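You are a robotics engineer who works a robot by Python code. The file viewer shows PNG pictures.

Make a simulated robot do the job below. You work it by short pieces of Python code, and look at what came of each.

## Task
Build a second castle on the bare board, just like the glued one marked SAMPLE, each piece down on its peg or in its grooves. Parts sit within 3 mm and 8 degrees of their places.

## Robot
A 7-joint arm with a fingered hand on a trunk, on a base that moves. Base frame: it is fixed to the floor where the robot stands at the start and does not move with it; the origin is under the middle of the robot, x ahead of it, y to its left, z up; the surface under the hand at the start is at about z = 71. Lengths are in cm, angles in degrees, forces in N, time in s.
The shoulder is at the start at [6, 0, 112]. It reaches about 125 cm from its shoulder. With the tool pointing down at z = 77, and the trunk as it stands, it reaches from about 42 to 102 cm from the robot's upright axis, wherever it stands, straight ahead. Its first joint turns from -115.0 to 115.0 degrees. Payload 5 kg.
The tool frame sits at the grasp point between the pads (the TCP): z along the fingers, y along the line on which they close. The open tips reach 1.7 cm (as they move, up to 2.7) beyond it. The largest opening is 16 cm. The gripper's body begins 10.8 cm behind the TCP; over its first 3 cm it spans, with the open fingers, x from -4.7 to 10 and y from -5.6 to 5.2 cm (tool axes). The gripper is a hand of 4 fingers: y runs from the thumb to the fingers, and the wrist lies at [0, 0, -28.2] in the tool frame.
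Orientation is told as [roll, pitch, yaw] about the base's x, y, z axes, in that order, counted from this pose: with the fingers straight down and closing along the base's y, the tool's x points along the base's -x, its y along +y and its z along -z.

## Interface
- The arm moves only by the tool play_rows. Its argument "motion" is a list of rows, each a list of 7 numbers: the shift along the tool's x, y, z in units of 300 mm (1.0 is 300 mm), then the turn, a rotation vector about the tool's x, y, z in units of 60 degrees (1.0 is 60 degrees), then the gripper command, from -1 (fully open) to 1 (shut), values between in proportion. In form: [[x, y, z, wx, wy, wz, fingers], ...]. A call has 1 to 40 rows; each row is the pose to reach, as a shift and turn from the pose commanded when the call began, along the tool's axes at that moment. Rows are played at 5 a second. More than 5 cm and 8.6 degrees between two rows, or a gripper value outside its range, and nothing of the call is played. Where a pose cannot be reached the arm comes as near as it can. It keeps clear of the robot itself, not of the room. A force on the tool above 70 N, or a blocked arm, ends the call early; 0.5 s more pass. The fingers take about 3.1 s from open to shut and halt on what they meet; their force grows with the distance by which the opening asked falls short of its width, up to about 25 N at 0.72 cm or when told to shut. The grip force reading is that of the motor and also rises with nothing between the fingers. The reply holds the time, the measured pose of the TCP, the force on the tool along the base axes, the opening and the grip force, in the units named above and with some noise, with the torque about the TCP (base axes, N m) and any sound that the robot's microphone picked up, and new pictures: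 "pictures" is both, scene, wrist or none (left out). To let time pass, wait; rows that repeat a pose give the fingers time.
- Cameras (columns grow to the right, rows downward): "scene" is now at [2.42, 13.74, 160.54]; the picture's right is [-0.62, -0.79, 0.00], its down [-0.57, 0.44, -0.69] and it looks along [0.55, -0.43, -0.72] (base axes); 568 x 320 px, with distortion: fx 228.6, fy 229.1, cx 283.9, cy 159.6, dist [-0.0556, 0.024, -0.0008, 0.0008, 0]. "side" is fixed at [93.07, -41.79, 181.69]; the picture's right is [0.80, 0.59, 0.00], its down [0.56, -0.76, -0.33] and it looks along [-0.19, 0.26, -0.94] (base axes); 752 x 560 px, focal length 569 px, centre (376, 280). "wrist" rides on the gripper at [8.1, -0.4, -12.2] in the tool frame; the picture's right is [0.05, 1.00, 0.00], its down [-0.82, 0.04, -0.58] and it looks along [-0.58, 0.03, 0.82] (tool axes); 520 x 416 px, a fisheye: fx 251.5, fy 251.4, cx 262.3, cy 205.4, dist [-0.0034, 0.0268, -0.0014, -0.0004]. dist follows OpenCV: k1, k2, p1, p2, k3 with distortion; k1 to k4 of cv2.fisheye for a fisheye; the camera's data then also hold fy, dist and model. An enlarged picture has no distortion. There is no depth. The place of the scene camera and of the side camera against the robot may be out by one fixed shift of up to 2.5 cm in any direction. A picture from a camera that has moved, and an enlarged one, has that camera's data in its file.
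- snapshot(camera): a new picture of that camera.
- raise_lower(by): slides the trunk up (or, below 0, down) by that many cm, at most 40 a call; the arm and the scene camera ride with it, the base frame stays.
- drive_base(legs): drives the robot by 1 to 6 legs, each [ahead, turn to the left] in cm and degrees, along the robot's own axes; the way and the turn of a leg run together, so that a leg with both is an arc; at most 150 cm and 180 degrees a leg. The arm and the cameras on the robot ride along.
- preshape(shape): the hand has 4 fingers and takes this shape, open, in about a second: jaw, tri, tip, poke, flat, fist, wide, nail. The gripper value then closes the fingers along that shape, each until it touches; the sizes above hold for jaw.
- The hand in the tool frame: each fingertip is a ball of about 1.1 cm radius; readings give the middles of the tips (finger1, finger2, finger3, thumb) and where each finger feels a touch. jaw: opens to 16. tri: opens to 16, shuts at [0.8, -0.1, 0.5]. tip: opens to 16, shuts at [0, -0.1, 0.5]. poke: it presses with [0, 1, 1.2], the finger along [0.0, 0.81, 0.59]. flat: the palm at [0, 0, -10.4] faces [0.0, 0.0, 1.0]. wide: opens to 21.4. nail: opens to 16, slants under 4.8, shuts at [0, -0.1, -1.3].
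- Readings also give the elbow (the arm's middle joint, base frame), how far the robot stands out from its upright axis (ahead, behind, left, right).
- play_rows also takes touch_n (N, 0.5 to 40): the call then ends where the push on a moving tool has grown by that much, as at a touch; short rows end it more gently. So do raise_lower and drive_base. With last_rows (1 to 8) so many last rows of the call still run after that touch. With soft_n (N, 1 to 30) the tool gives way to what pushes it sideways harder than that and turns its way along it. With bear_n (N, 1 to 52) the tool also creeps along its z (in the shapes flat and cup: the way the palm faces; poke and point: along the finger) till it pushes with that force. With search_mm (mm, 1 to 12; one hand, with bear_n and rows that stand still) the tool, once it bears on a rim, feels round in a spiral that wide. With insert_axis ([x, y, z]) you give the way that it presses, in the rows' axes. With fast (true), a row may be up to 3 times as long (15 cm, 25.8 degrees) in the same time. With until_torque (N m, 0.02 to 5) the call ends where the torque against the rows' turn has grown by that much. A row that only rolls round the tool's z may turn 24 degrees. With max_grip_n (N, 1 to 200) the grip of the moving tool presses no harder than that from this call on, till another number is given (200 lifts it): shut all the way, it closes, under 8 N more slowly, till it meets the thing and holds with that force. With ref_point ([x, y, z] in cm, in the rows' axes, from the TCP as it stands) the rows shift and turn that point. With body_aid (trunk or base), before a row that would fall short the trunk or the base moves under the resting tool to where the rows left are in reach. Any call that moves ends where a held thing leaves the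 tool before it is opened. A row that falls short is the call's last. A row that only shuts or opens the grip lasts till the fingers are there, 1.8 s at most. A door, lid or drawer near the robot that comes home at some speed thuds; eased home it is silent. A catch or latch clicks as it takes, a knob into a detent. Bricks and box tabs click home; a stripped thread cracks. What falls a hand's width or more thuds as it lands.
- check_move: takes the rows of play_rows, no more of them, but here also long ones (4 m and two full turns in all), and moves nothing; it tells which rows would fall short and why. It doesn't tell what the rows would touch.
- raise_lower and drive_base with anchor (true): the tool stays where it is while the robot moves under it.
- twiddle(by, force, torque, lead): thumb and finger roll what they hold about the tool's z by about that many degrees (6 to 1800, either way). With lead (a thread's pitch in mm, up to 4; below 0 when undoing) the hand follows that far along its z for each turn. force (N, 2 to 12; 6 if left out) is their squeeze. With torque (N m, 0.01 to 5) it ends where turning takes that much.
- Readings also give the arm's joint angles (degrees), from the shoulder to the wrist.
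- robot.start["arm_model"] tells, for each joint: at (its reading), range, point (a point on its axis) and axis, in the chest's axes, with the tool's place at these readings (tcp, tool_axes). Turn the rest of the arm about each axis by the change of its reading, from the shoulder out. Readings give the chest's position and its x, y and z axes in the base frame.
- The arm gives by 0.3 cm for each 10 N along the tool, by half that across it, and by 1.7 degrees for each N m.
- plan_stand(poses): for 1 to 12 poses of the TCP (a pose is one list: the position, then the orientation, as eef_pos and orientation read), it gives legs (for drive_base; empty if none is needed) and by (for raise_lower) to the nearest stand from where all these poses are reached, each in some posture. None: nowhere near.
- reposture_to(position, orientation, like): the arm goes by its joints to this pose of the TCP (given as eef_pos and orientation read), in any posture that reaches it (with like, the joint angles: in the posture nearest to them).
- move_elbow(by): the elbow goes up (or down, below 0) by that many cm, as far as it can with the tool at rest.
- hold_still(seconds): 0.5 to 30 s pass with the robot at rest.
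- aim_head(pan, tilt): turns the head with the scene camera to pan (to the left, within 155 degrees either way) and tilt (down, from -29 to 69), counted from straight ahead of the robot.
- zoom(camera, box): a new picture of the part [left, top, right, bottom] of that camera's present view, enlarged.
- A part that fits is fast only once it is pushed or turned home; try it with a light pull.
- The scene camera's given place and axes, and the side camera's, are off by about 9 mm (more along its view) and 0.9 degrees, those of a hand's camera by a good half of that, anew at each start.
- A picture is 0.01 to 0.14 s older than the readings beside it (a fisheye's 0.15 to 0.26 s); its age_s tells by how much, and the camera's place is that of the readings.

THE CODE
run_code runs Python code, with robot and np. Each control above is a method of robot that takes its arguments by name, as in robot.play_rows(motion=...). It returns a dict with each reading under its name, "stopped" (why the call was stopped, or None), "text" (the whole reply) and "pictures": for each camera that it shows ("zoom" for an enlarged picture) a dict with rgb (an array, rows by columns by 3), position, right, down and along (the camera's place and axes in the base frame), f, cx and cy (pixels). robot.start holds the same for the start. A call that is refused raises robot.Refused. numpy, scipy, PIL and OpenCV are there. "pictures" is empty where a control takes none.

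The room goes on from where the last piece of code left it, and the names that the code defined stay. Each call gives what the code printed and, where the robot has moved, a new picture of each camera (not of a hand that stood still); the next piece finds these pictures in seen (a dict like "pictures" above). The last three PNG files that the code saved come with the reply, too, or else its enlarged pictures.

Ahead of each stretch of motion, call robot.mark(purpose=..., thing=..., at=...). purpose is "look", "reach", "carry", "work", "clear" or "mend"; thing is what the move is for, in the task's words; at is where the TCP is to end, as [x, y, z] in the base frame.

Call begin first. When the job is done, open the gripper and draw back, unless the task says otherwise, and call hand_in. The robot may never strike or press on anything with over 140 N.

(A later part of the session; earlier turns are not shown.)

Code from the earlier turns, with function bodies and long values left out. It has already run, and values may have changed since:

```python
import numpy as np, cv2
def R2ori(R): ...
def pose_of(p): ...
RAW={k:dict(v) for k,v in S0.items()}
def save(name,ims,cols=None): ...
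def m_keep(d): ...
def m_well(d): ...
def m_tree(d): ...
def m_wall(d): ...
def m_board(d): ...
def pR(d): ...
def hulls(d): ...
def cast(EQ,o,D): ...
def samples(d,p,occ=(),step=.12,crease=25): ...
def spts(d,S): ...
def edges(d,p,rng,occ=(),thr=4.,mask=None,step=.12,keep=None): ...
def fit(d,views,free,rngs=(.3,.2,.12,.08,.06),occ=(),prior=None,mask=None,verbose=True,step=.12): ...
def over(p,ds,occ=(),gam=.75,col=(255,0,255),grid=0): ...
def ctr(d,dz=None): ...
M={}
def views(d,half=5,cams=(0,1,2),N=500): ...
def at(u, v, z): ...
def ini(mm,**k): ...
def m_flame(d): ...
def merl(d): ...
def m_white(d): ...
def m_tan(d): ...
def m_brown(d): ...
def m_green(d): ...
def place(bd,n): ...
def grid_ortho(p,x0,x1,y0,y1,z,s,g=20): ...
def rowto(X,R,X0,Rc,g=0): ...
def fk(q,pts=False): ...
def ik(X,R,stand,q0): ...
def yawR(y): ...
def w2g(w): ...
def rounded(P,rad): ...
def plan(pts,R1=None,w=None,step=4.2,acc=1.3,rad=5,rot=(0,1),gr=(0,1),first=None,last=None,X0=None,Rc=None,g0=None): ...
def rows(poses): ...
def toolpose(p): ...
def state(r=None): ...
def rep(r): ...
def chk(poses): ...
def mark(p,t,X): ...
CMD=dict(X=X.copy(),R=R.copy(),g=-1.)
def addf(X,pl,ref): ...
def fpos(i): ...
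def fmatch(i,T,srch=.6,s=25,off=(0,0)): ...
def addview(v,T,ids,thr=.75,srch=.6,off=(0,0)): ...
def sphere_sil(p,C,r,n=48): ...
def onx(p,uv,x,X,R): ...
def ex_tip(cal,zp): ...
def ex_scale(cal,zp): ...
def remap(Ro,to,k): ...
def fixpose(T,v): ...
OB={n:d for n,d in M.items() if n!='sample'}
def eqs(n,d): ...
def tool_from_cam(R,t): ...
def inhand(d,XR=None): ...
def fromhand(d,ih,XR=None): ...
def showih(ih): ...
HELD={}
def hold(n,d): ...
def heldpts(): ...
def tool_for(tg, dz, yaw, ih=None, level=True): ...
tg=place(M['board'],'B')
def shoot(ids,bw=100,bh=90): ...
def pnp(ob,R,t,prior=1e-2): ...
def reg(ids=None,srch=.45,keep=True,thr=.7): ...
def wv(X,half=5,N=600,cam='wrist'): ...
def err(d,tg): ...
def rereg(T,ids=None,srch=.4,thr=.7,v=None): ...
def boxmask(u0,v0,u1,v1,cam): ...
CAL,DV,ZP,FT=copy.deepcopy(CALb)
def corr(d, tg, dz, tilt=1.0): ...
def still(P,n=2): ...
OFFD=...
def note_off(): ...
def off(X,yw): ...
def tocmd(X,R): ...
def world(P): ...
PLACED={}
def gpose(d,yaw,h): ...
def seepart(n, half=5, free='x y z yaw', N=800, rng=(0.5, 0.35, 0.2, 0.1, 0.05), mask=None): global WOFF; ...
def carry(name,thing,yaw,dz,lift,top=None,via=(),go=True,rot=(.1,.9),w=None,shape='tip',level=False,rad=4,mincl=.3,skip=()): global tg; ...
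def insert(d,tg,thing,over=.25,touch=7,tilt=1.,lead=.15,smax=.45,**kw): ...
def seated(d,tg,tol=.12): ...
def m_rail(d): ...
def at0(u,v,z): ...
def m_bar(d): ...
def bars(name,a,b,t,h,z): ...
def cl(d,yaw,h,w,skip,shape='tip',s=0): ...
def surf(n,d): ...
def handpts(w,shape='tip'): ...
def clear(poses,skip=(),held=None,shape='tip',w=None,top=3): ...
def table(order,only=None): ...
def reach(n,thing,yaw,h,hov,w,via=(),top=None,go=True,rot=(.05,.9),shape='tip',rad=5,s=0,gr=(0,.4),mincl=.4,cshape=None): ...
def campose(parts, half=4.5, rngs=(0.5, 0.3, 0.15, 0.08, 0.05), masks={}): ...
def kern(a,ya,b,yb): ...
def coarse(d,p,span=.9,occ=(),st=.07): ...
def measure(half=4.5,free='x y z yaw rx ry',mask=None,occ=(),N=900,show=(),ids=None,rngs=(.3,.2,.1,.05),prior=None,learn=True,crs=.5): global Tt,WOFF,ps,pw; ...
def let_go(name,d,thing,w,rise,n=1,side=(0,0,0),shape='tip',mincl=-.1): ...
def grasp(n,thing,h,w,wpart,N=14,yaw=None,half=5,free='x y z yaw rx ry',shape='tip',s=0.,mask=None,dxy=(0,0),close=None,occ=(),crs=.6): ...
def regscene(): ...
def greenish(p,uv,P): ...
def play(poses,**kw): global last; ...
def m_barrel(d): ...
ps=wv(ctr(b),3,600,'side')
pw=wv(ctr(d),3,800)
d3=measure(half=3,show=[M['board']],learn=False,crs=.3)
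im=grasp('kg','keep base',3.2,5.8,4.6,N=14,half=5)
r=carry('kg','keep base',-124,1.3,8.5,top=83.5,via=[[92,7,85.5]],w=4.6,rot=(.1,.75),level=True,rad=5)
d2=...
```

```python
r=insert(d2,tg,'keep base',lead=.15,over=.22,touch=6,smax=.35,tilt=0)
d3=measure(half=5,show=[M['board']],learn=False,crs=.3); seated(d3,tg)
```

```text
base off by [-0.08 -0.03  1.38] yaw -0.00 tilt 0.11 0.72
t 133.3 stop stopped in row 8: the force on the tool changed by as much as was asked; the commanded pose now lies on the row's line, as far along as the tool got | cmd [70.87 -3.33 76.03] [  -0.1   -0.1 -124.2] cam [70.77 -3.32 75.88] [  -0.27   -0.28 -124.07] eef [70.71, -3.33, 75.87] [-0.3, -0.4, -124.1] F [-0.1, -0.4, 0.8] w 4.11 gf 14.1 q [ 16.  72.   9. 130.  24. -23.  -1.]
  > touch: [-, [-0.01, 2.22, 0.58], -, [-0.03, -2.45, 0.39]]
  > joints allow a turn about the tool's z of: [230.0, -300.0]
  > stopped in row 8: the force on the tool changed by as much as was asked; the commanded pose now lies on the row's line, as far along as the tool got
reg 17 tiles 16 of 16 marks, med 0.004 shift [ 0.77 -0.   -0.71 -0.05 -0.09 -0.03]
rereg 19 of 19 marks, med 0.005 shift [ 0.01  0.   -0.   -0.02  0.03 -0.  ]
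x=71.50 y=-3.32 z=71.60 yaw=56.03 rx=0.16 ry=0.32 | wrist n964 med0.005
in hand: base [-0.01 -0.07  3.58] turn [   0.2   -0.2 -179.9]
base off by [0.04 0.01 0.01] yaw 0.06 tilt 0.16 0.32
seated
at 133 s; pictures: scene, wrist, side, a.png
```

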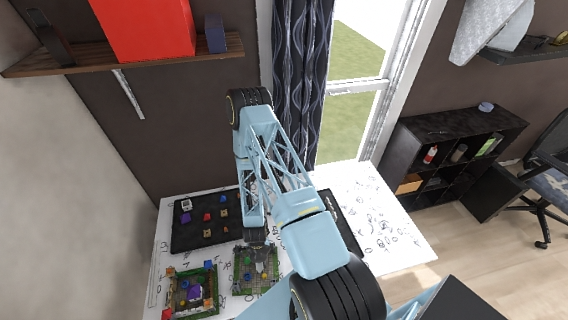

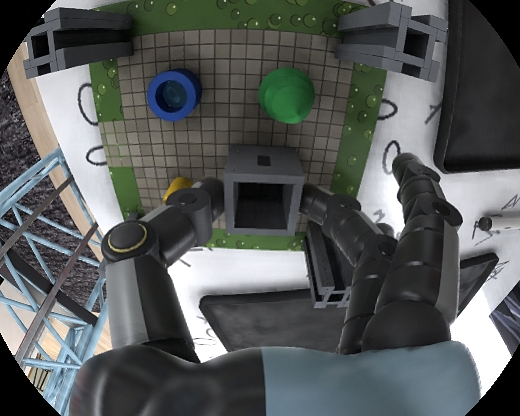

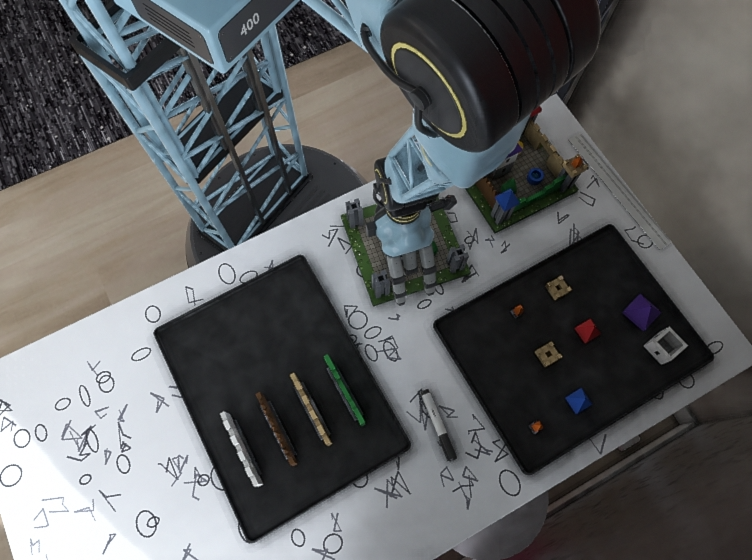

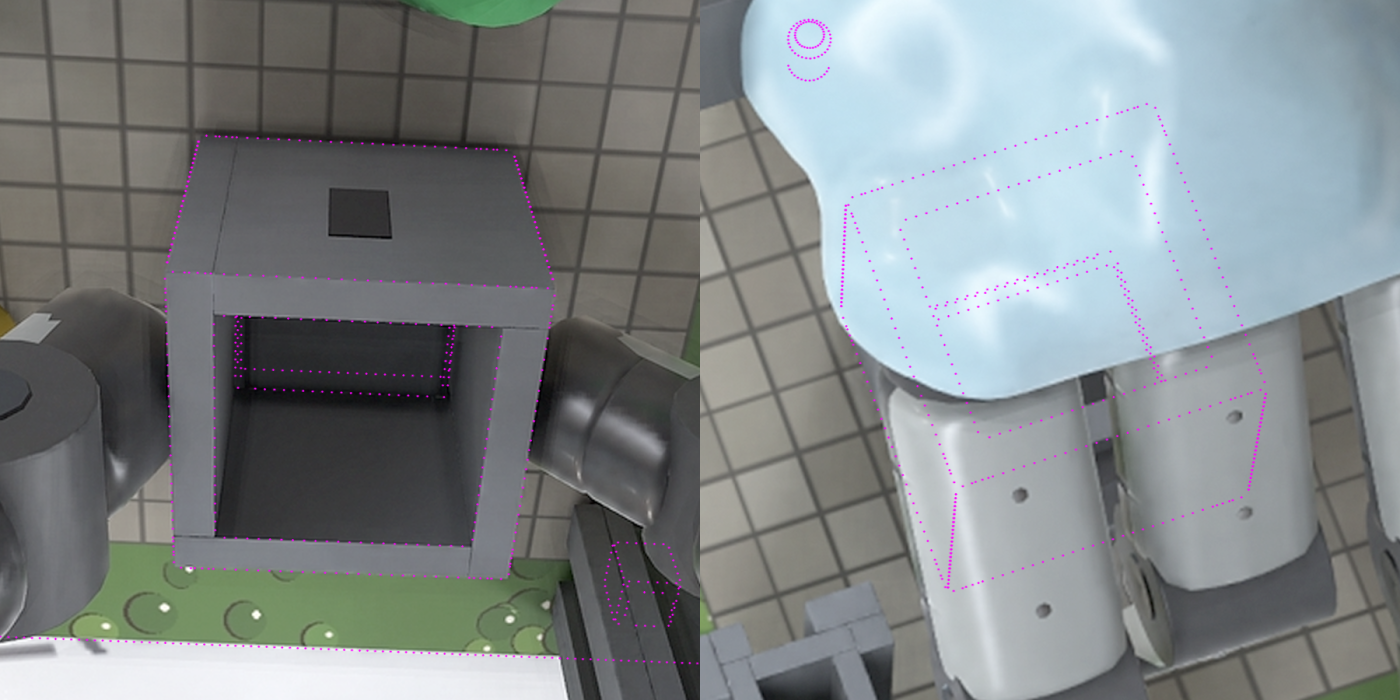

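```python
r=let_go('kg',d3,'keep base',5.6,6.0)
if r:
    r=reach('white','white wall',M['white']['yaw']+180,4.0,3.4,2.4,top=82,via=[CMD['X']+[0,-4,1.5]],gr=(.3,.7),s=-1.5,rad=6)
    if r: im,e=seepart('white',half=8.5,N=1000,rng=(.4,.3,.2,.1,.05)); save('b',[im]); print(r['elbow'],r['fingertips'])
```

```text
clear [('kg', 0.44), ('C', 0.88), ('barrel', 1.26)] every row is in reach
t 135.6 stop None | cmd [70.87 -3.33 82.03] [  -0.1   -0.1 -124.2] cam [70.88 -3.19 81.78] [  -0.16   -0.28 -124.13] eef [70.79, -3.28, 81.6] [-0.3, -0.3, -124.1] F [0.7, 0.1, 0.4] w 5.66 gf 0.0 q [ 15.  64.   9. 135.  25. -20.  -1.]
  > joints allow a turn about the tool's z of: [250.0, -300.0]
18 every row is in reach [('white', 1.57), ('C', 2.0), ('brown', 3.33)] at grasp [('rail_white', 1.9), ('brown', 2.31), ('tray', 2.75)]
t 139.3 stop None | cmd [ 69.21 -50.13  79.49] [  0.    0.  156.6] cam [ 69.29 -50.19  79.28] [  0.11  -0.4  156.73] eef [69.1, -50.16, 79.35] [0.2, -0.4, 156.8] F [-1.1, 0.0, 0.0] w 2.3 gf 0.2 q [ 47.  68. -10. 102.  39.  14.  24.]
  > mean force: [0.44, 0.05, -0.35]
  > joints allow a turn about the tool's z of: [170.0, -290.0]
x=71.17 y=-50.59 z=70.94 yaw=-23.44 | wrist n340 med0.009
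shift [ 0.08 -0.1  -0.04] yaw 0.0
offset [ 0.72 -0.15 -0.79] turn [0.06 0.41 0.17]
[66.5, -35.53, 151.21] [[3.04, 12.49, -1.53], [-0.03, 2.19, 0.62], [-3.0, 12.46, -1.47], [-0.01, -2.38, 0.33]]
at 139 s; pictures: scene, wrist, side, b.png
```

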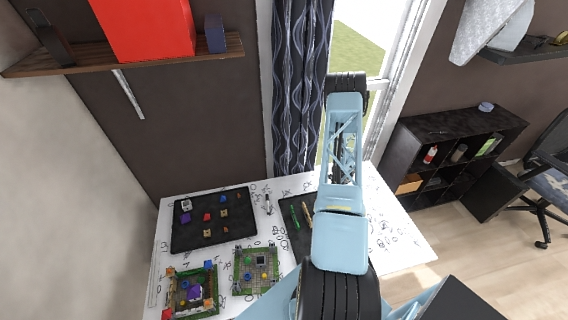

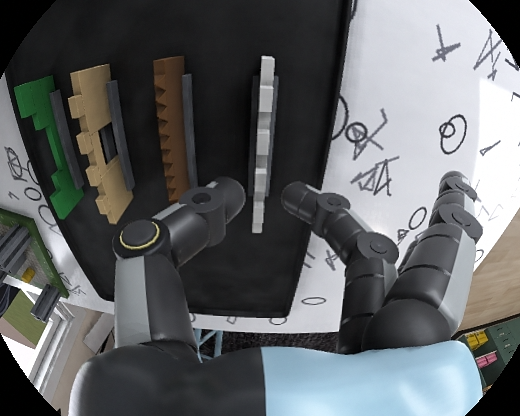

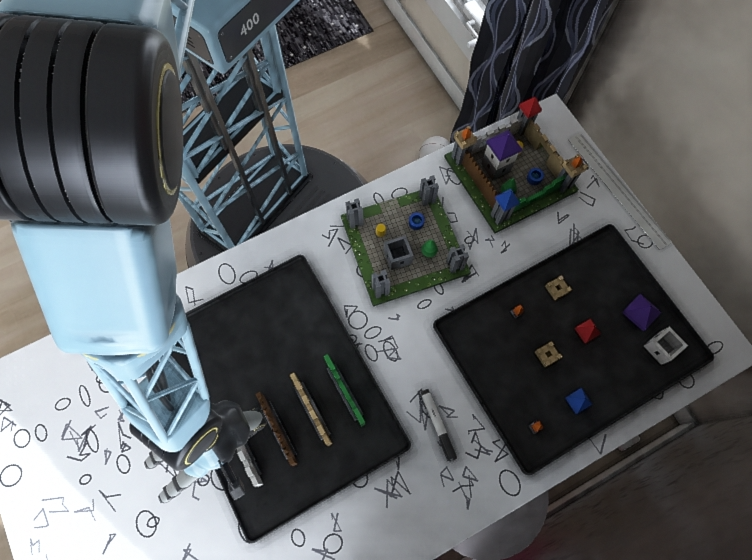

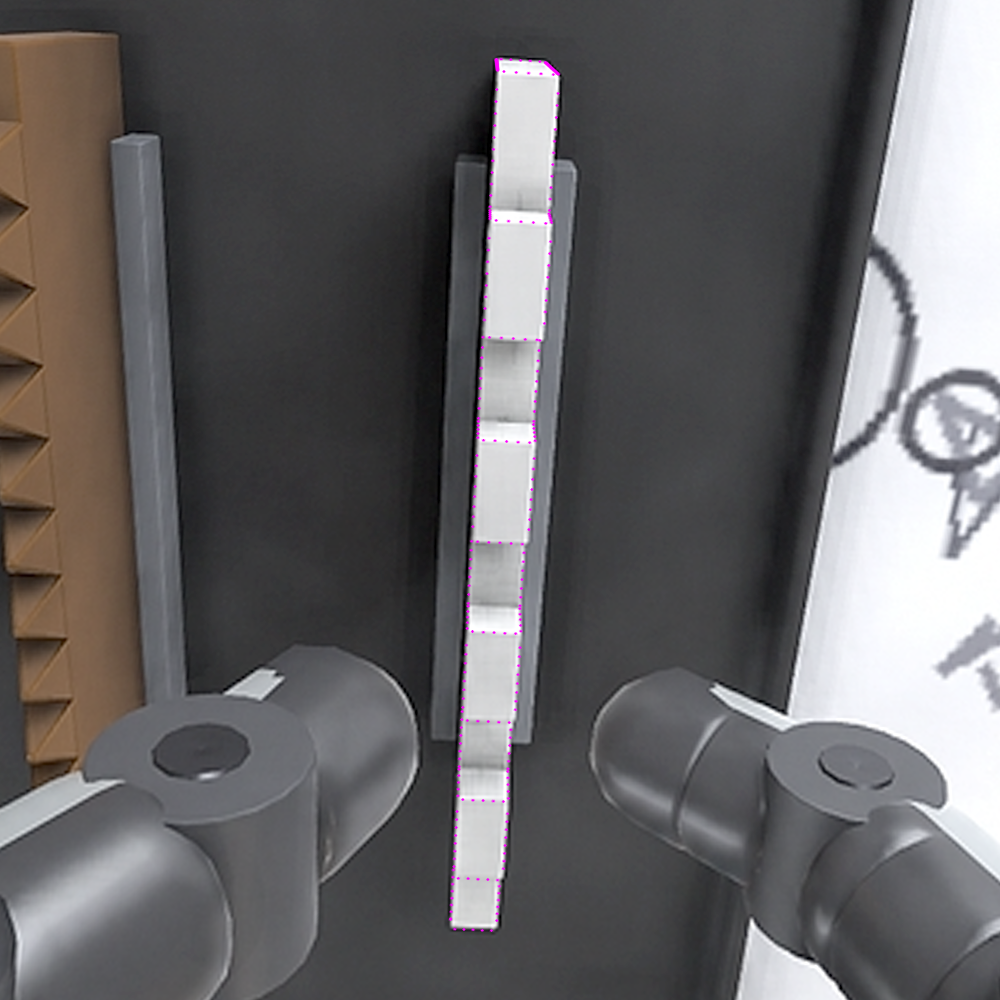

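```python
def towers(names='ABCD',occ=()):
    for n in names:
        d=dict(OB[n],rx=0,ry=0,z=ZP['board'],zc=0); p=wv(ctr(d),4.5,700,'side'); print(n,end=' ')
        e=fit(d,[p],'x y yaw',rngs=(.1,.05,.04),step=.06,occ=occ); t=place(M['board'],n); v=pR(M['board']).T@[e['x']-t['x'],e['y']-t['y'],0]
        print('   in board axes',v[:2].round(3),'yaw %.2f'%((e['yaw']-t['yaw']+45)%90-45)); OB[n]=e; PLACED[n]=e
towers()
for n in('well','tree','barrel','kg'):
    d=dict(OB[n],rx=0,ry=0,z=ZP['board'],zc=0); p=wv(ctr(d),4.5,600,'side'); e=fit(d,[p],'x y'+(' yaw' if n=='kg' else ''),rngs=(.1,.05),verbose=False); print(n,end=' '); err(e,place(M['board'],n)); OB[n]=e; PLACED[n]=e
im=grasp('white','white wall',4.0,2.0,.8,N=18,half=8.5,s=-1.5,dxy=(0,-.05),close=(1.3,0),occ=[OB['rail_white']],crs=.2); save('b',[im])
```

```text
A x=68.67 y=11.14 yaw=55.55 | side n1182 med0.010
   in board axes [0.02 0.02] yaw -0.42
B x=81.89 y=2.19 yaw=56.14 | side n1218 med0.009
   in board axes [-0.04  0.  ] yaw 0.17
C x=72.96 y=-11.16 yaw=55.83 | side n1236 med0.008
   in board axes [ 0.03 -0.03] yaw -0.14
D x=59.64 y=-2.15 yaw=-34.25 | side n1214 med0.008
   in board axes [-0.02 -0.01] yaw -0.22
well base off by [0.02 0.04 0.  ] yaw 0.00 tilt 0.00 0.00
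tree base off by [-0.    0.01  0.  ] yaw 0.00 tilt 0.00 0.00
barrel base off by [ 0.01 -0.02  0.  ] yaw 0.00 tilt 0.00 0.00
kg base off by [0.05 0.02 0.  ] yaw 0.07 tilt 0.00 0.00
way down [('white', 0.55), ('rail_white', 1.79), ('brown', 2.4)]
t 142.1 stop None | cmd [ 69.15 -49.99  76.14] [  0.    0.  156.4] cam [ 69.08 -49.94  76.01] [  0.13  -0.02 156.32] eef [69.06, -49.96, 75.92] [0.2, 0.0, 156.3] F [0.5, -0.1, -0.3] w 0.88 gf 18.5 q [ 49.  71.  -8. 100.  40.  12.  23.]
  > mean force: [0.1, -0.12, -0.28]
  > touch: [-, [-0.04, 0.25, 0.45], -, [-0.03, -0.48, 0.26]]
  > joints allow a turn about the tool's z of: [170.0, -290.0]
[[3.03, 10.88, -0.15], [0.01, 1.15, 0.5], [-3.03, 10.99, -0.25], [0.02, -1.55, 0.23]]
x=71.19 y=-50.64 z=71.01 yaw=-23.39 rx=0.92 ry=-0.09 | wrist n482 med0.006
in hand: base [ 1.4  -0.15  4.33] turn [   1.     0.3 -179.7]
at 142 s; pictures: scene, wrist, side, b.png
```

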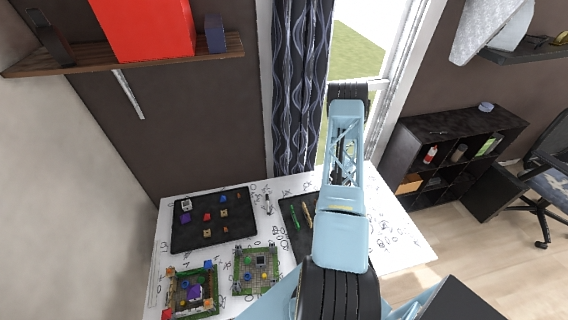

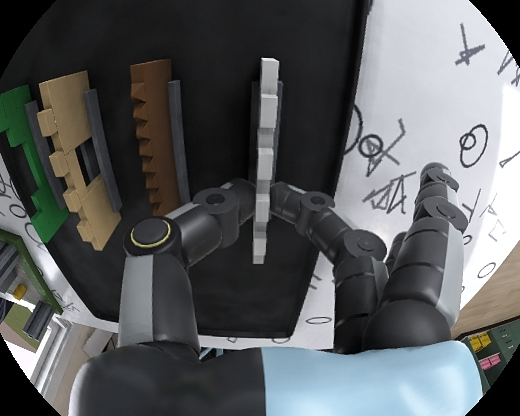

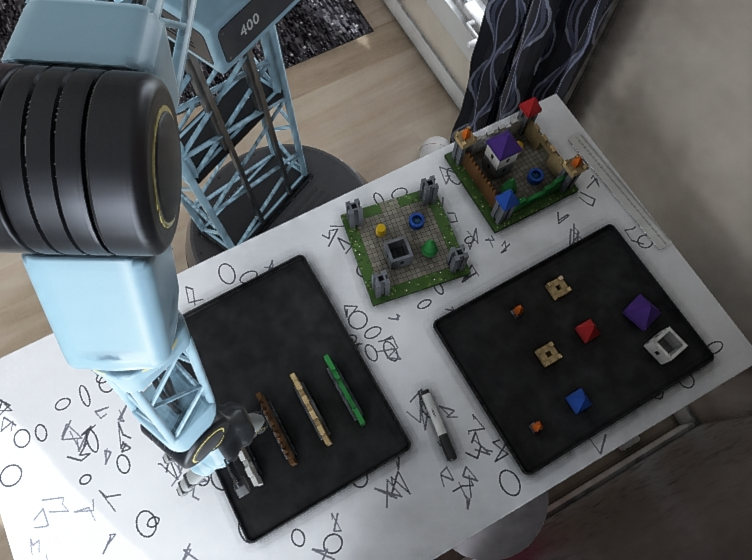

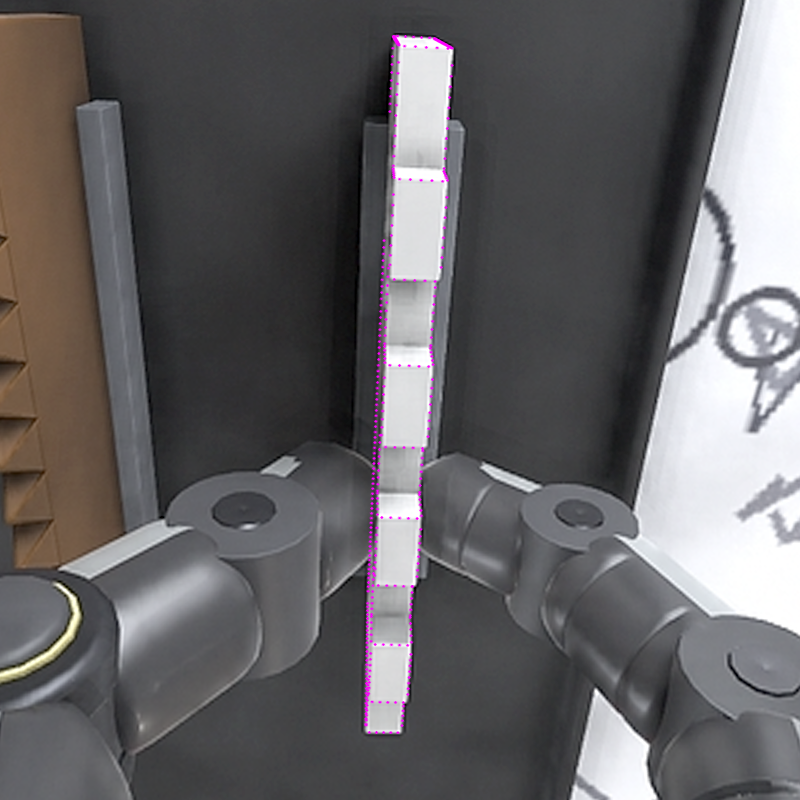

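```python
_place=place
ENDS=dict(white='DC',green='AB',tan='DA',brown='CB'); TOP=dict(red='D',blue='B',batA='A',batC='C',kw='kg',purple='kw',fA='batA',fC='batC')
def place(bd,n):
    t=_place(bd,n)
    if bd is M['board']:
        if n in ENDS:
            a,b=[OB[k] for k in ENDS[n]]; pa,pb=np.array([a['x'],a['y']]),np.array([b['x'],b['y']]); y0=np.degrees(np.arctan2(*(pb-pa)[::-1])); G=[]
            for d,p,sg in((a,pa,1),(b,pb,-1)):
                yw=np.radians(y0+(d['yaw']-y0+45)%90-45); G.append(p+sg*1.15*np.array([np.cos(yw),np.sin(yw)]))
            c=(G[0]+G[1])/2; t.update(x=c[0],y=c[1],yaw=np.degrees(np.arctan2(*(G[1]-G[0])[::-1])),gap=np.linalg.norm(G[1]-G[0])+.5)
        elif n in TOP and TOP[n] in PLACED:
            u=OB[TOP[n]]; t.update(x=u['x'],y=u['y'],yaw=t['yaw']+(u['yaw']-t['yaw']+45)%90-45)
    return t
print({n:round(place(M['board'],n)['gap'],3) for n in ENDS})
r=carry('white','white wall',146,7.6,7.0,top=87,w=.8,rot=(.15,.8),level=True,rad=4)
if r: d2=measure(half=9,N=1200,show=[OB['C'],OB['D']],crs=.3,rngs=(.4,.3,.2,.1,.05))
```

```text
{'white': np.float64(14.28), 'green': np.float64(14.172), 'tan': np.float64(14.262), 'brown': np.float64(14.258)}
18 every row is in reach [('C', 0.61), ('D', 0.61), ('rail_white', 2.01), ('brown', 2.16)] | seated [('kg', 0.59), ('barrel', 1.51), ('board', 2.67)]
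t 145.8 stop None | cmd [64.45 -5.9  84.44] [  1.    0.3 145.6] cam [64.46 -5.93 84.24] [  0.97   0.1  145.57] eef [64.28, -5.75, 84.26] [1.1, 0.1, 145.6] F [0.0, 0.1, -0.6] w 0.89 gf 18.4 q [ 45.  70.  29. 144.  46. -42.  52.]
  > mean force: [0.01, 0.05, -1.43]
  > touch: [-, [-0.07, 0.33, 0.39], -, [-0.01, -0.48, 0.35]]
  > joints allow a turn about the tool's z of: [160.0, -360.0]
reg 12 tiles 22 of 22 marks, med 0.005 shift [ 0.7   0.02 -0.57 -0.1   0.12 -0.02]
rereg 25 of 25 marks, med 0.005 shift [-0.01  0.01  0.01 -0.03 -0.02 -0.  ]
offset [ 0.69 -0.02 -0.75] turn [-0.    0.22 -0.09]
x=66.37 y=-6.69 z=79.32 yaw=-34.24 rx=2.64 ry=0.66 | wrist n971 med0.008
in hand: base [ 1.3  -0.28  4.36] turn [   2.9    2.1 -179.7]
base off by [0.02 0.15 7.74] yaw -0.18 tilt 2.64 0.66
at 146 s; pictures: scene, wrist, side, a.png
```

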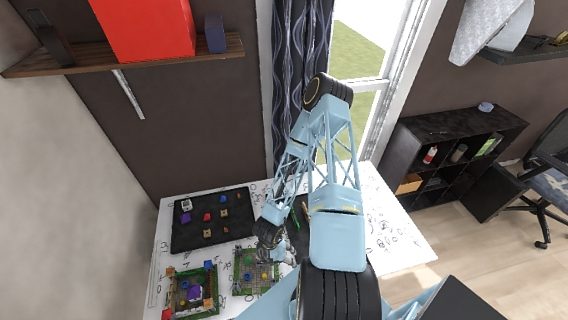

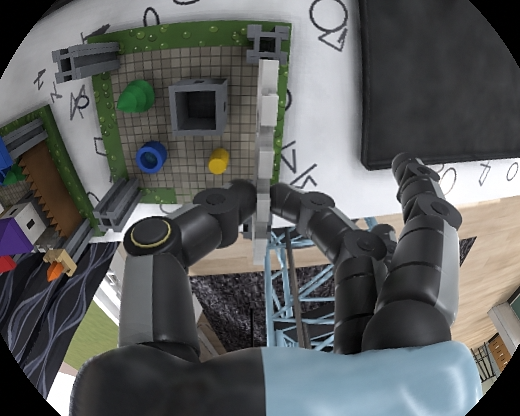

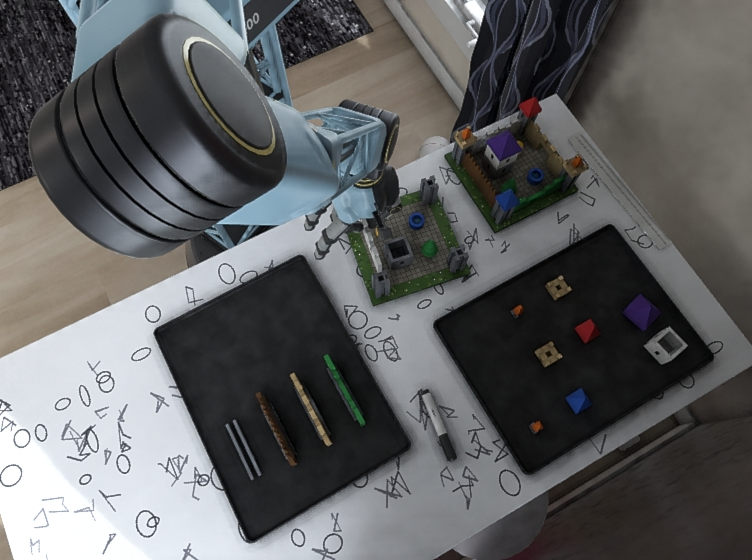

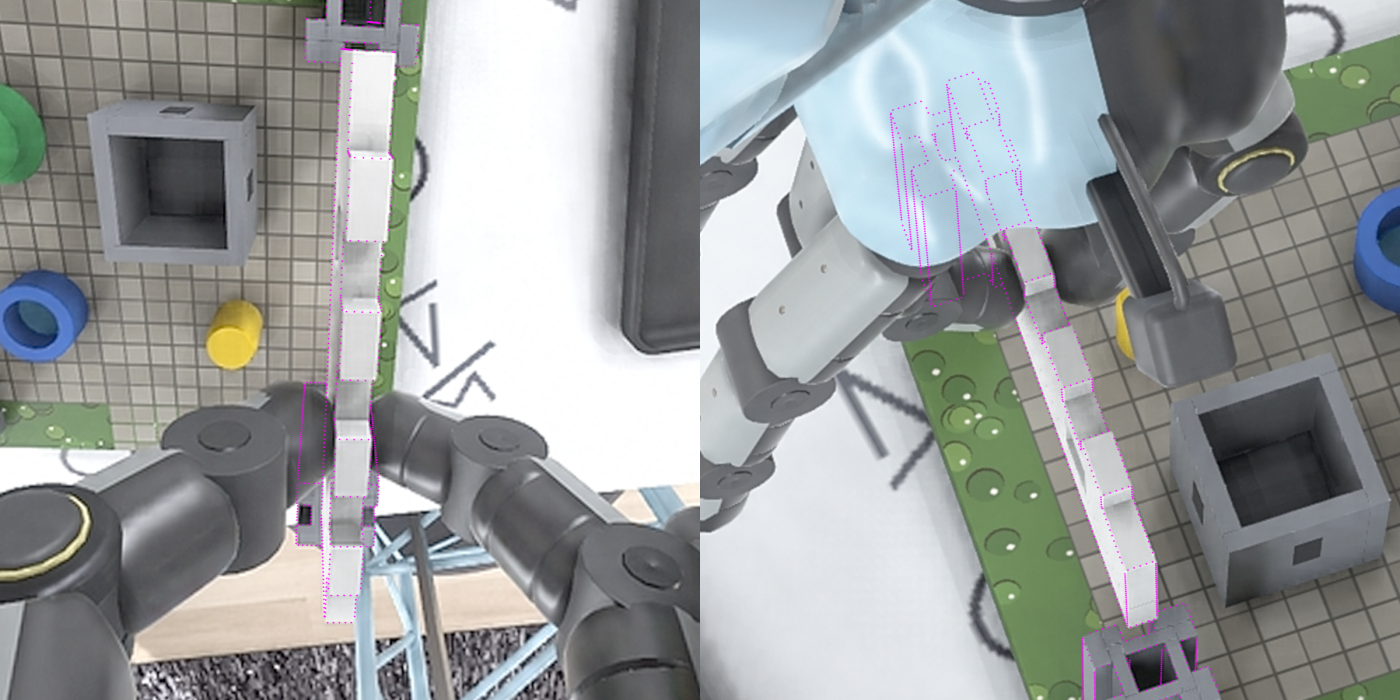

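```python
def polymask(poly,cam='side',N=700):
    import matplotlib
    return None
def pmask(poly,cam='side',N=700):
    poly=np.array(poly,np.float32)
    def f(p,uv,P):
        if p['cam']!=cam: return np.ones(len(uv),bool)
        k=N/p['rgb'].shape[0]; return np.array([cv2.pointPolygonTest(poly,(float(u*k),float(v*k)),False)>0 for u,v in uv])
    return f
def handmask(p,uv,P):
    # drop points that the hand hides, by its rough model
    Xa,Ra=tool_from_cam(*pose_of(RAW['wrist'])); S=handpts(max(0,last['width']))
    if p['cam']!='wrist': S=np.vstack([S+[0,0,0,.25],[[0,0,-13,6.6],[0,0,-18,6],[0,0,-24,6],[0,0,-29,7]]])
    else: S=S[:-10]-[0,0,0,.05]
    C=Xa+S[:,:3]@Ra.T; t=pose_of(p)[1]; D=P-t; L=np.linalg.norm(D,axis=1); D=D/L[:,None]
    s=np.clip(D@(C-t).T,0,L[:,None]-.05); dist=np.linalg.norm(t+s[...,None]*D[:,None,:]-C[None],axis=2)
    return (dist>S[:,3]).all(1)
def wallerr(d,tg):
    R=pR(tg); Rp=R.T@pR(d)@np.diag([1,1,1]); sg=np.sign(Rp[0,0]); zc=np.array([0,0,d.get('zc',0)]); base=np.array([d['x'],d['y'],d['z']])+zc-pR(d)@zc
    for s in(1,-1):
        e=R.T@(base+pR(d)@[s*sg*d['L']/2,0,0]-[tg['x'],tg['y'],tg['z']])-[s*d['L']/2,0,0]; print('  end %+d: along %.3f across %.3f height %.2f'%(s,*e))
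    print('  roll %.2f pitch %.2f'%(np.degrees(Rp[1,2]),np.degrees(Rp[0,2])))
def joint(d,views=None,mask=handmask,half=9,rngs=(.12,.08,.05,.04),free='x y z yaw rx ry',show=()):
    views=views or [pw,ps]; e=fit(d,views,free,rngs=rngs,step=.06,mask=mask); HELD.update(d=e,ih=inhand(e)); showih(HELD['ih']); err(e,tg)
    if 'L' in e: wallerr(e,tg)
    save('a',[cv2.resize(over(p,[e]+list(show),occ=[e],gam=.7),(800,800),interpolation=cv2.INTER_AREA) for p in views]); return e
wallerr(d2,tg); dj=joint(d2)
X1,R1=corr(dj,tg,7.3); print(X1-CMD['X'],R2ori(R1))
mark('carry','white wall',X1+off(X1,146)-[0,0,7.3])
r=play(still(plan([X1],R1,acc=.5),2))
d2=measure(half=9,N=1200,crs=.2,rngs=(.3,.2,.1,.05)); wallerr(d2,tg); dj=joint(d2,show=[OB['C'],OB['D']])
```

```text
end +1: along -0.072 across 0.114 height 7.49
  end -1: along -0.063 across 0.153 height 7.99
  roll -1.82 pitch 2.02
x=66.37 y=-6.69 z=79.33 yaw=-34.18 rx=2.66 ry=0.61 | wrist n903 med0.008 side n523 med0.008
in hand: base [ 1.31 -0.28  4.35] turn [   3.     2.1 -179.7]
base off by [0.03 0.15 7.75] yaw -0.11 tilt 2.66 0.61
  end +1: along -0.064 across 0.129 height 7.51
  end -1: along -0.055 across 0.152 height 8.00
  roll -1.86 pitch 1.99
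[-0.08  0.05 -0.5 ] [  2.86   2.27 145.81]
t 146.7 stop None | cmd [64.37 -5.85 83.94] [  2.9   2.3 145.8] cam [64.37 -5.94 83.8 ] [  2.93   2.27 145.6 ] eef [64.31, -5.94, 83.69] [3.1, 2.2, 145.6] F [-0.1, 0.1, -0.7] w 0.89 gf 17.7 q [ 43.  72.  29. 144.  46. -46.  54.]
  > mean force: [0.04, -0.04, -0.45]
  > touch: [-, [0.06, 0.33, 0.39], -, [0.0, -0.48, 0.3]]
  > joints allow a turn about the tool's z of: [150.0, -360.0]
reg 10 tiles 21 of 21 marks, med 0.003 shift [ 0.79  0.07 -0.69  0.09  0.04  0.01]
rereg 23 of 23 marks, med 0.004 shift [-0. -0. -0. -0. -0.  0.]
offset [ 0.78  0.   -0.82] turn [ 0.03  0.09 -0.2 ]
x=66.38 y=-6.63 z=78.80 yaw=-34.19 rx=0.01 ry=-0.10 | wrist n946 med0.007
in hand: base [ 1.29 -0.28  4.37] turn [   3.     2.1 -179.7]
base off by [0.08 0.03 7.21] yaw -0.12 tilt 0.01 -0.10
  end +1: along 0.055 across 0.053 height 7.22
  end -1: along 0.055 across 0.083 height 7.21
  roll -0.07 pitch -0.08
x=66.34 y=-6.62 z=78.72 yaw=-34.29 rx=-0.26 ry=-0.01 | wrist n793 med0.011 side n627 med0.007
in hand: base [ 1.26 -0.25  4.44] turn [   2.7    2.  -179.8]
base off by [0.04 0.02 7.14] yaw -0.22 tilt -0.26 -0.01
  end +1: along 0.025 across 0.009 height 7.16
  end -1: along 0.025 across 0.063 height 7.12
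  roll 0.21 pitch -0.16
at 147 s; pictures: scene, wrist, side, a.png
```

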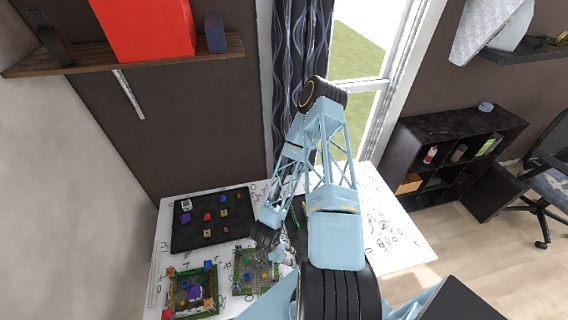

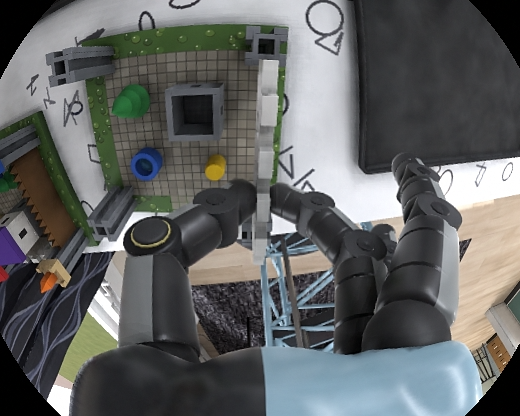

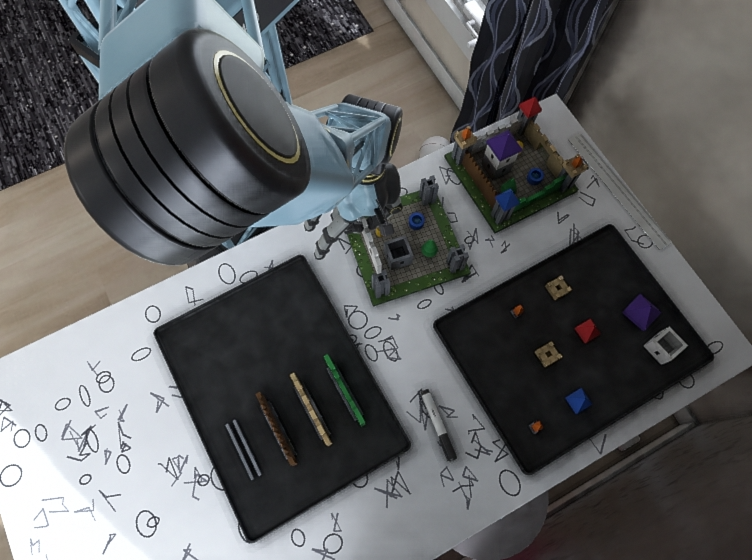

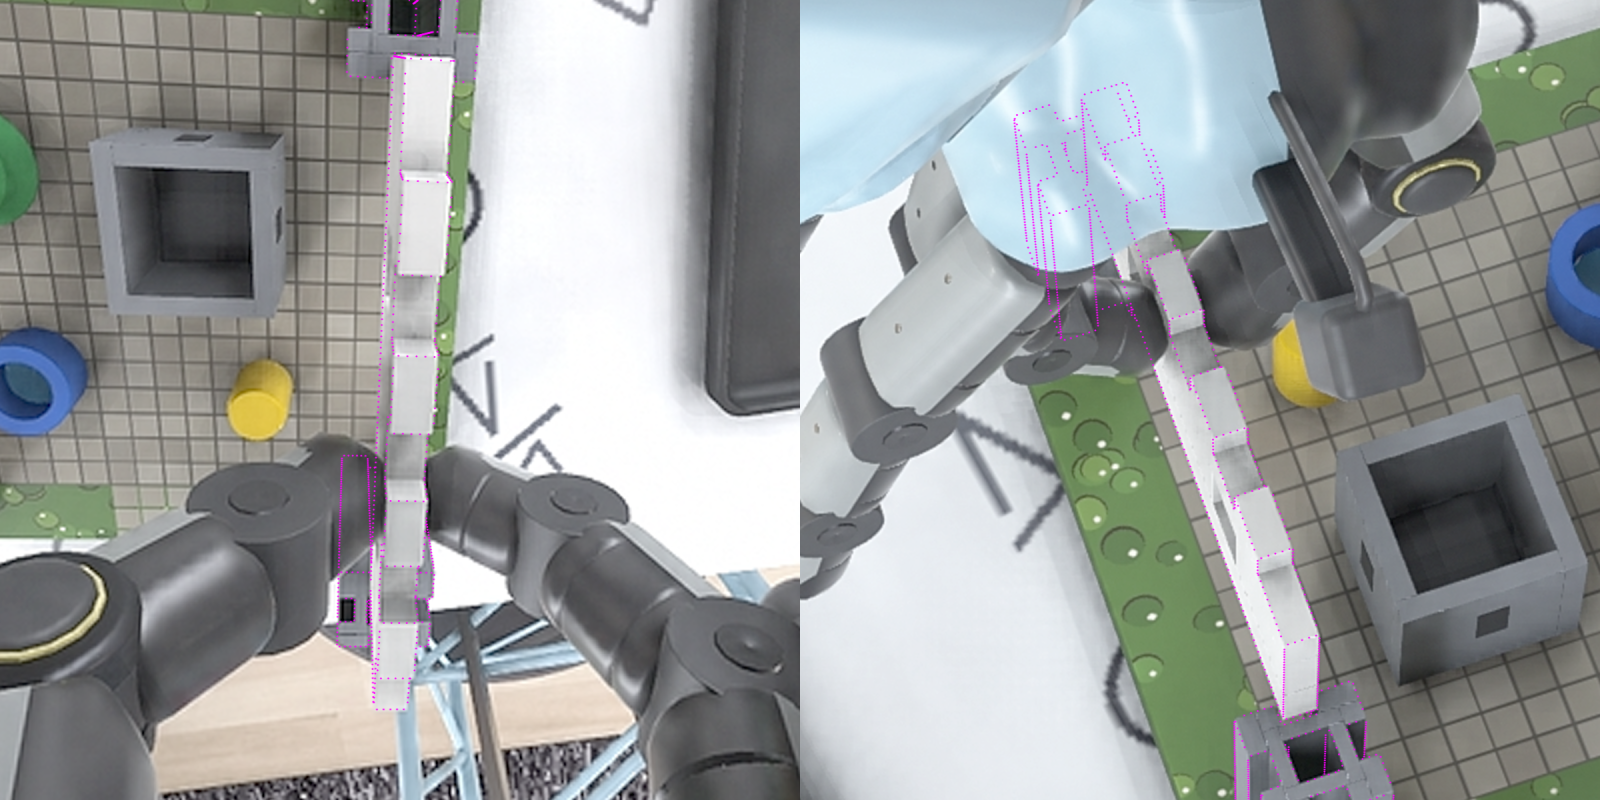

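```python
def mean(a,b): return dict(a,**{k:(a[k]+b[k])/2 for k in('x','y','z','yaw','rx','ry')})
def feed(d,tg,thing,depth,touch=3,tilt=0.):
    e=err(d,tg); X1,R1=corr(d,tg,e[2],tilt); zs=[.03,.14,.28,.45,.65]; zs=[z for z in zs if z<depth]+[depth]
    mark('work',thing,X1-[0,0,e[2]]+off(X1,R2ori(R1)[2]))
    return play(still([(X1-[0,0,z],R1,CMD['g']) for z in zs],1),touch_n=touch)
dm=mean(d2,dj); HELD.update(d=d2,ih=inhand(d2))
r=feed(dm,tg,'white wall',.9)
d2=measure(half=9,N=1200,crs=.2,rngs=(.3,.2,.1,.05),learn=False,mask=handmask,show=[OB['C'],OB['D']]); wallerr(d2,tg)
```

```text
base off by [0.06 0.02 7.17] yaw -0.17 tilt -0.12 -0.06
t 148.5 stop None | cmd [64.3  -5.88 83.04] [  2.9   2.3 146. ] cam [64.29 -5.87 82.92] [  2.95   2.22 146.13] eef [64.25, -5.85, 83.01] [3.0, 2.2, 146.1] F [-0.2, 0.2, -1.3] w 0.89 gf 17.9 q [ 43.  73.  29. 143.  44. -46.  54.]
  > touch: [-, [-0.04, 0.25, 0.41], -, [-0.02, -0.57, 0.3]]
  > joints allow a turn about the tool's z of: [160.0, -360.0]
reg 12 tiles 20 of 20 marks, med 0.004 shift [ 0.74 -0.02 -0.7   0.02  0.01 -0.05]
rereg 22 of 22 marks, med 0.004 shift [ 0.   -0.   -0.    0.01  0.01  0.  ]
x=66.27 y=-6.65 z=77.90 yaw=-33.74 rx=-0.06 ry=-0.14 | wrist n925 med0.008
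in hand: base [ 1.3  -0.28  4.36] turn [   3.     2.  -179.7]
base off by [-0.03  0.    6.32] yaw 0.33 tilt -0.06 -0.14
  end +1: along -0.023 across 0.027 height 6.34
  end -1: along -0.023 across -0.054 height 6.30
  roll -0.03 pitch -0.15
at 149 s; pictures: scene, wrist, side, a.png
```

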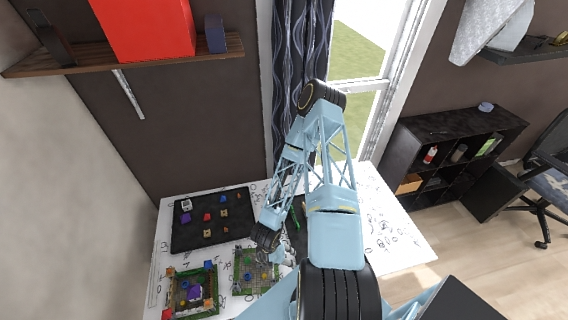

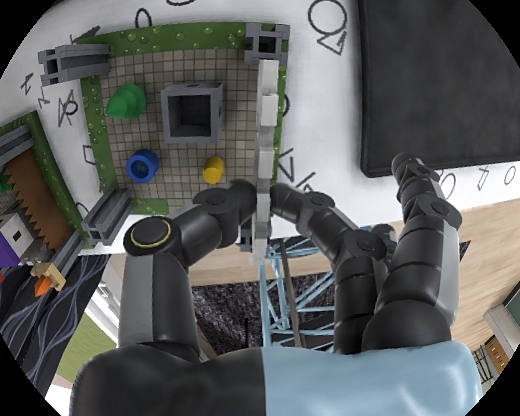

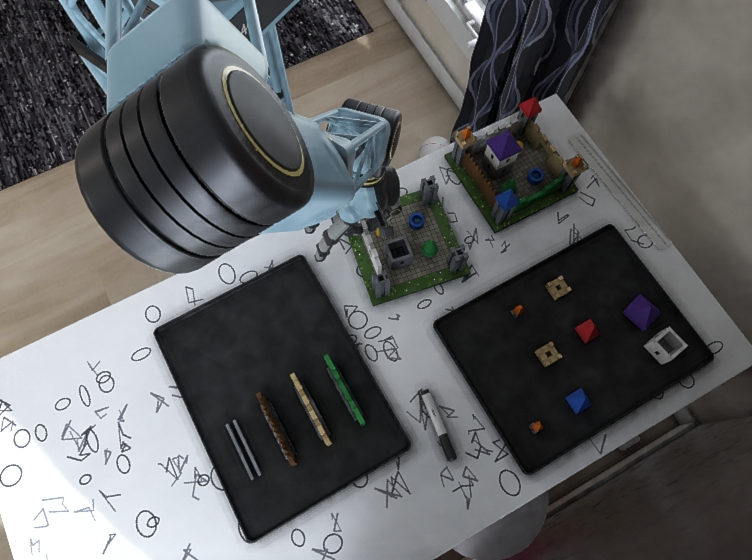

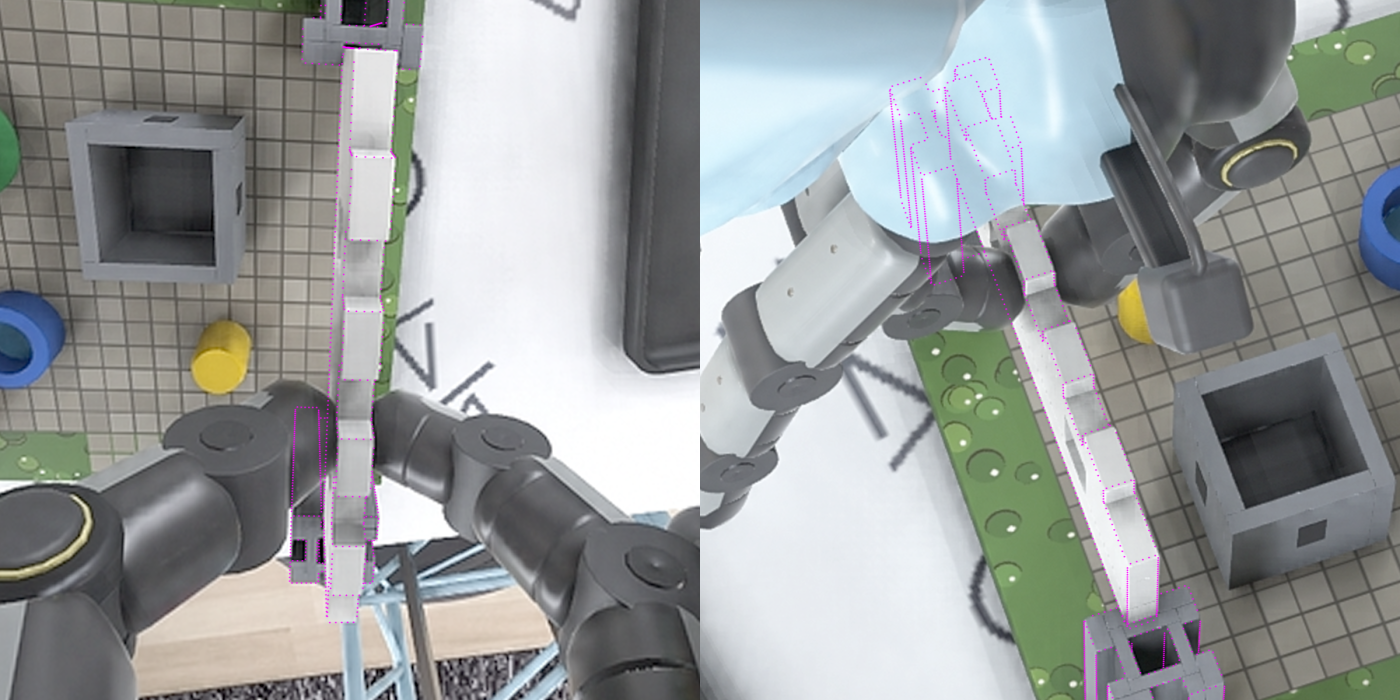

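```python
r=insert(dict(d2,yaw=d2['yaw']-.23),tg,'white wall',lead=.3,over=.2,touch=6,smax=.5,tilt=0)
d3=measure(half=9,N=1200,crs=.2,rngs=(.3,.2,.1,.05),learn=False,mask=handmask,show=[OB['C'],OB['D']],occ=[OB['C'],OB['D']]); wallerr(d3,tg); seated(d3,tg)
```

```text
base off by [-0.03  0.    6.32] yaw 0.10 tilt -0.06 -0.14
t 152.6 stop stopped in row 18: the force on the tool changed by as much as was asked; the commanded pose now lies on the row's line, as far along as the tool got | cmd [64.33 -5.88 76.85] [  2.9   2.3 145.9] cam [64.45 -5.92 76.7 ] [  2.78   2.17 146.15] eef [64.24, -5.97, 76.6] [3.0, 2.2, 146.1] F [0.9, 0.3, 2.1] w 0.88 gf 18.1 q [ 43.  81.  26. 137.  40. -48.  55.]
  > touch: [-, [0.02, 0.31, 0.45], -, [0.03, -0.56, 0.33]]
  > joints allow a turn about the tool's z of: [130.0, -340.0]
  > stopped in row 18: the force on the tool changed by as much as was asked; the commanded pose now lies on the row's line, as far along as the tool got
reg 14 tiles 13 of 13 marks, med 0.004 shift [ 0.68  0.01 -0.75 -0.14  0.07 -0.05]
rereg 16 of 16 marks, med 0.003 shift [ 0.   -0.   -0.    0.01  0.01  0.  ]
x=66.35 y=-6.72 z=71.65 yaw=-33.86 rx=0.08 ry=-0.14 | wrist n761 med0.007
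in hand: base [ 1.3  -0.27  4.34] turn [   3.1    2.1 -179.9]
base off by [ 0.06 -0.06  0.06] yaw 0.21 tilt 0.08 -0.14
  end +1: along 0.082 across 0.006 height 0.07
  end -1: along 0.082 across -0.046 height 0.05
  roll -0.15 pitch -0.07
seated
at 153 s; pictures: scene, wrist, side, a.png
```

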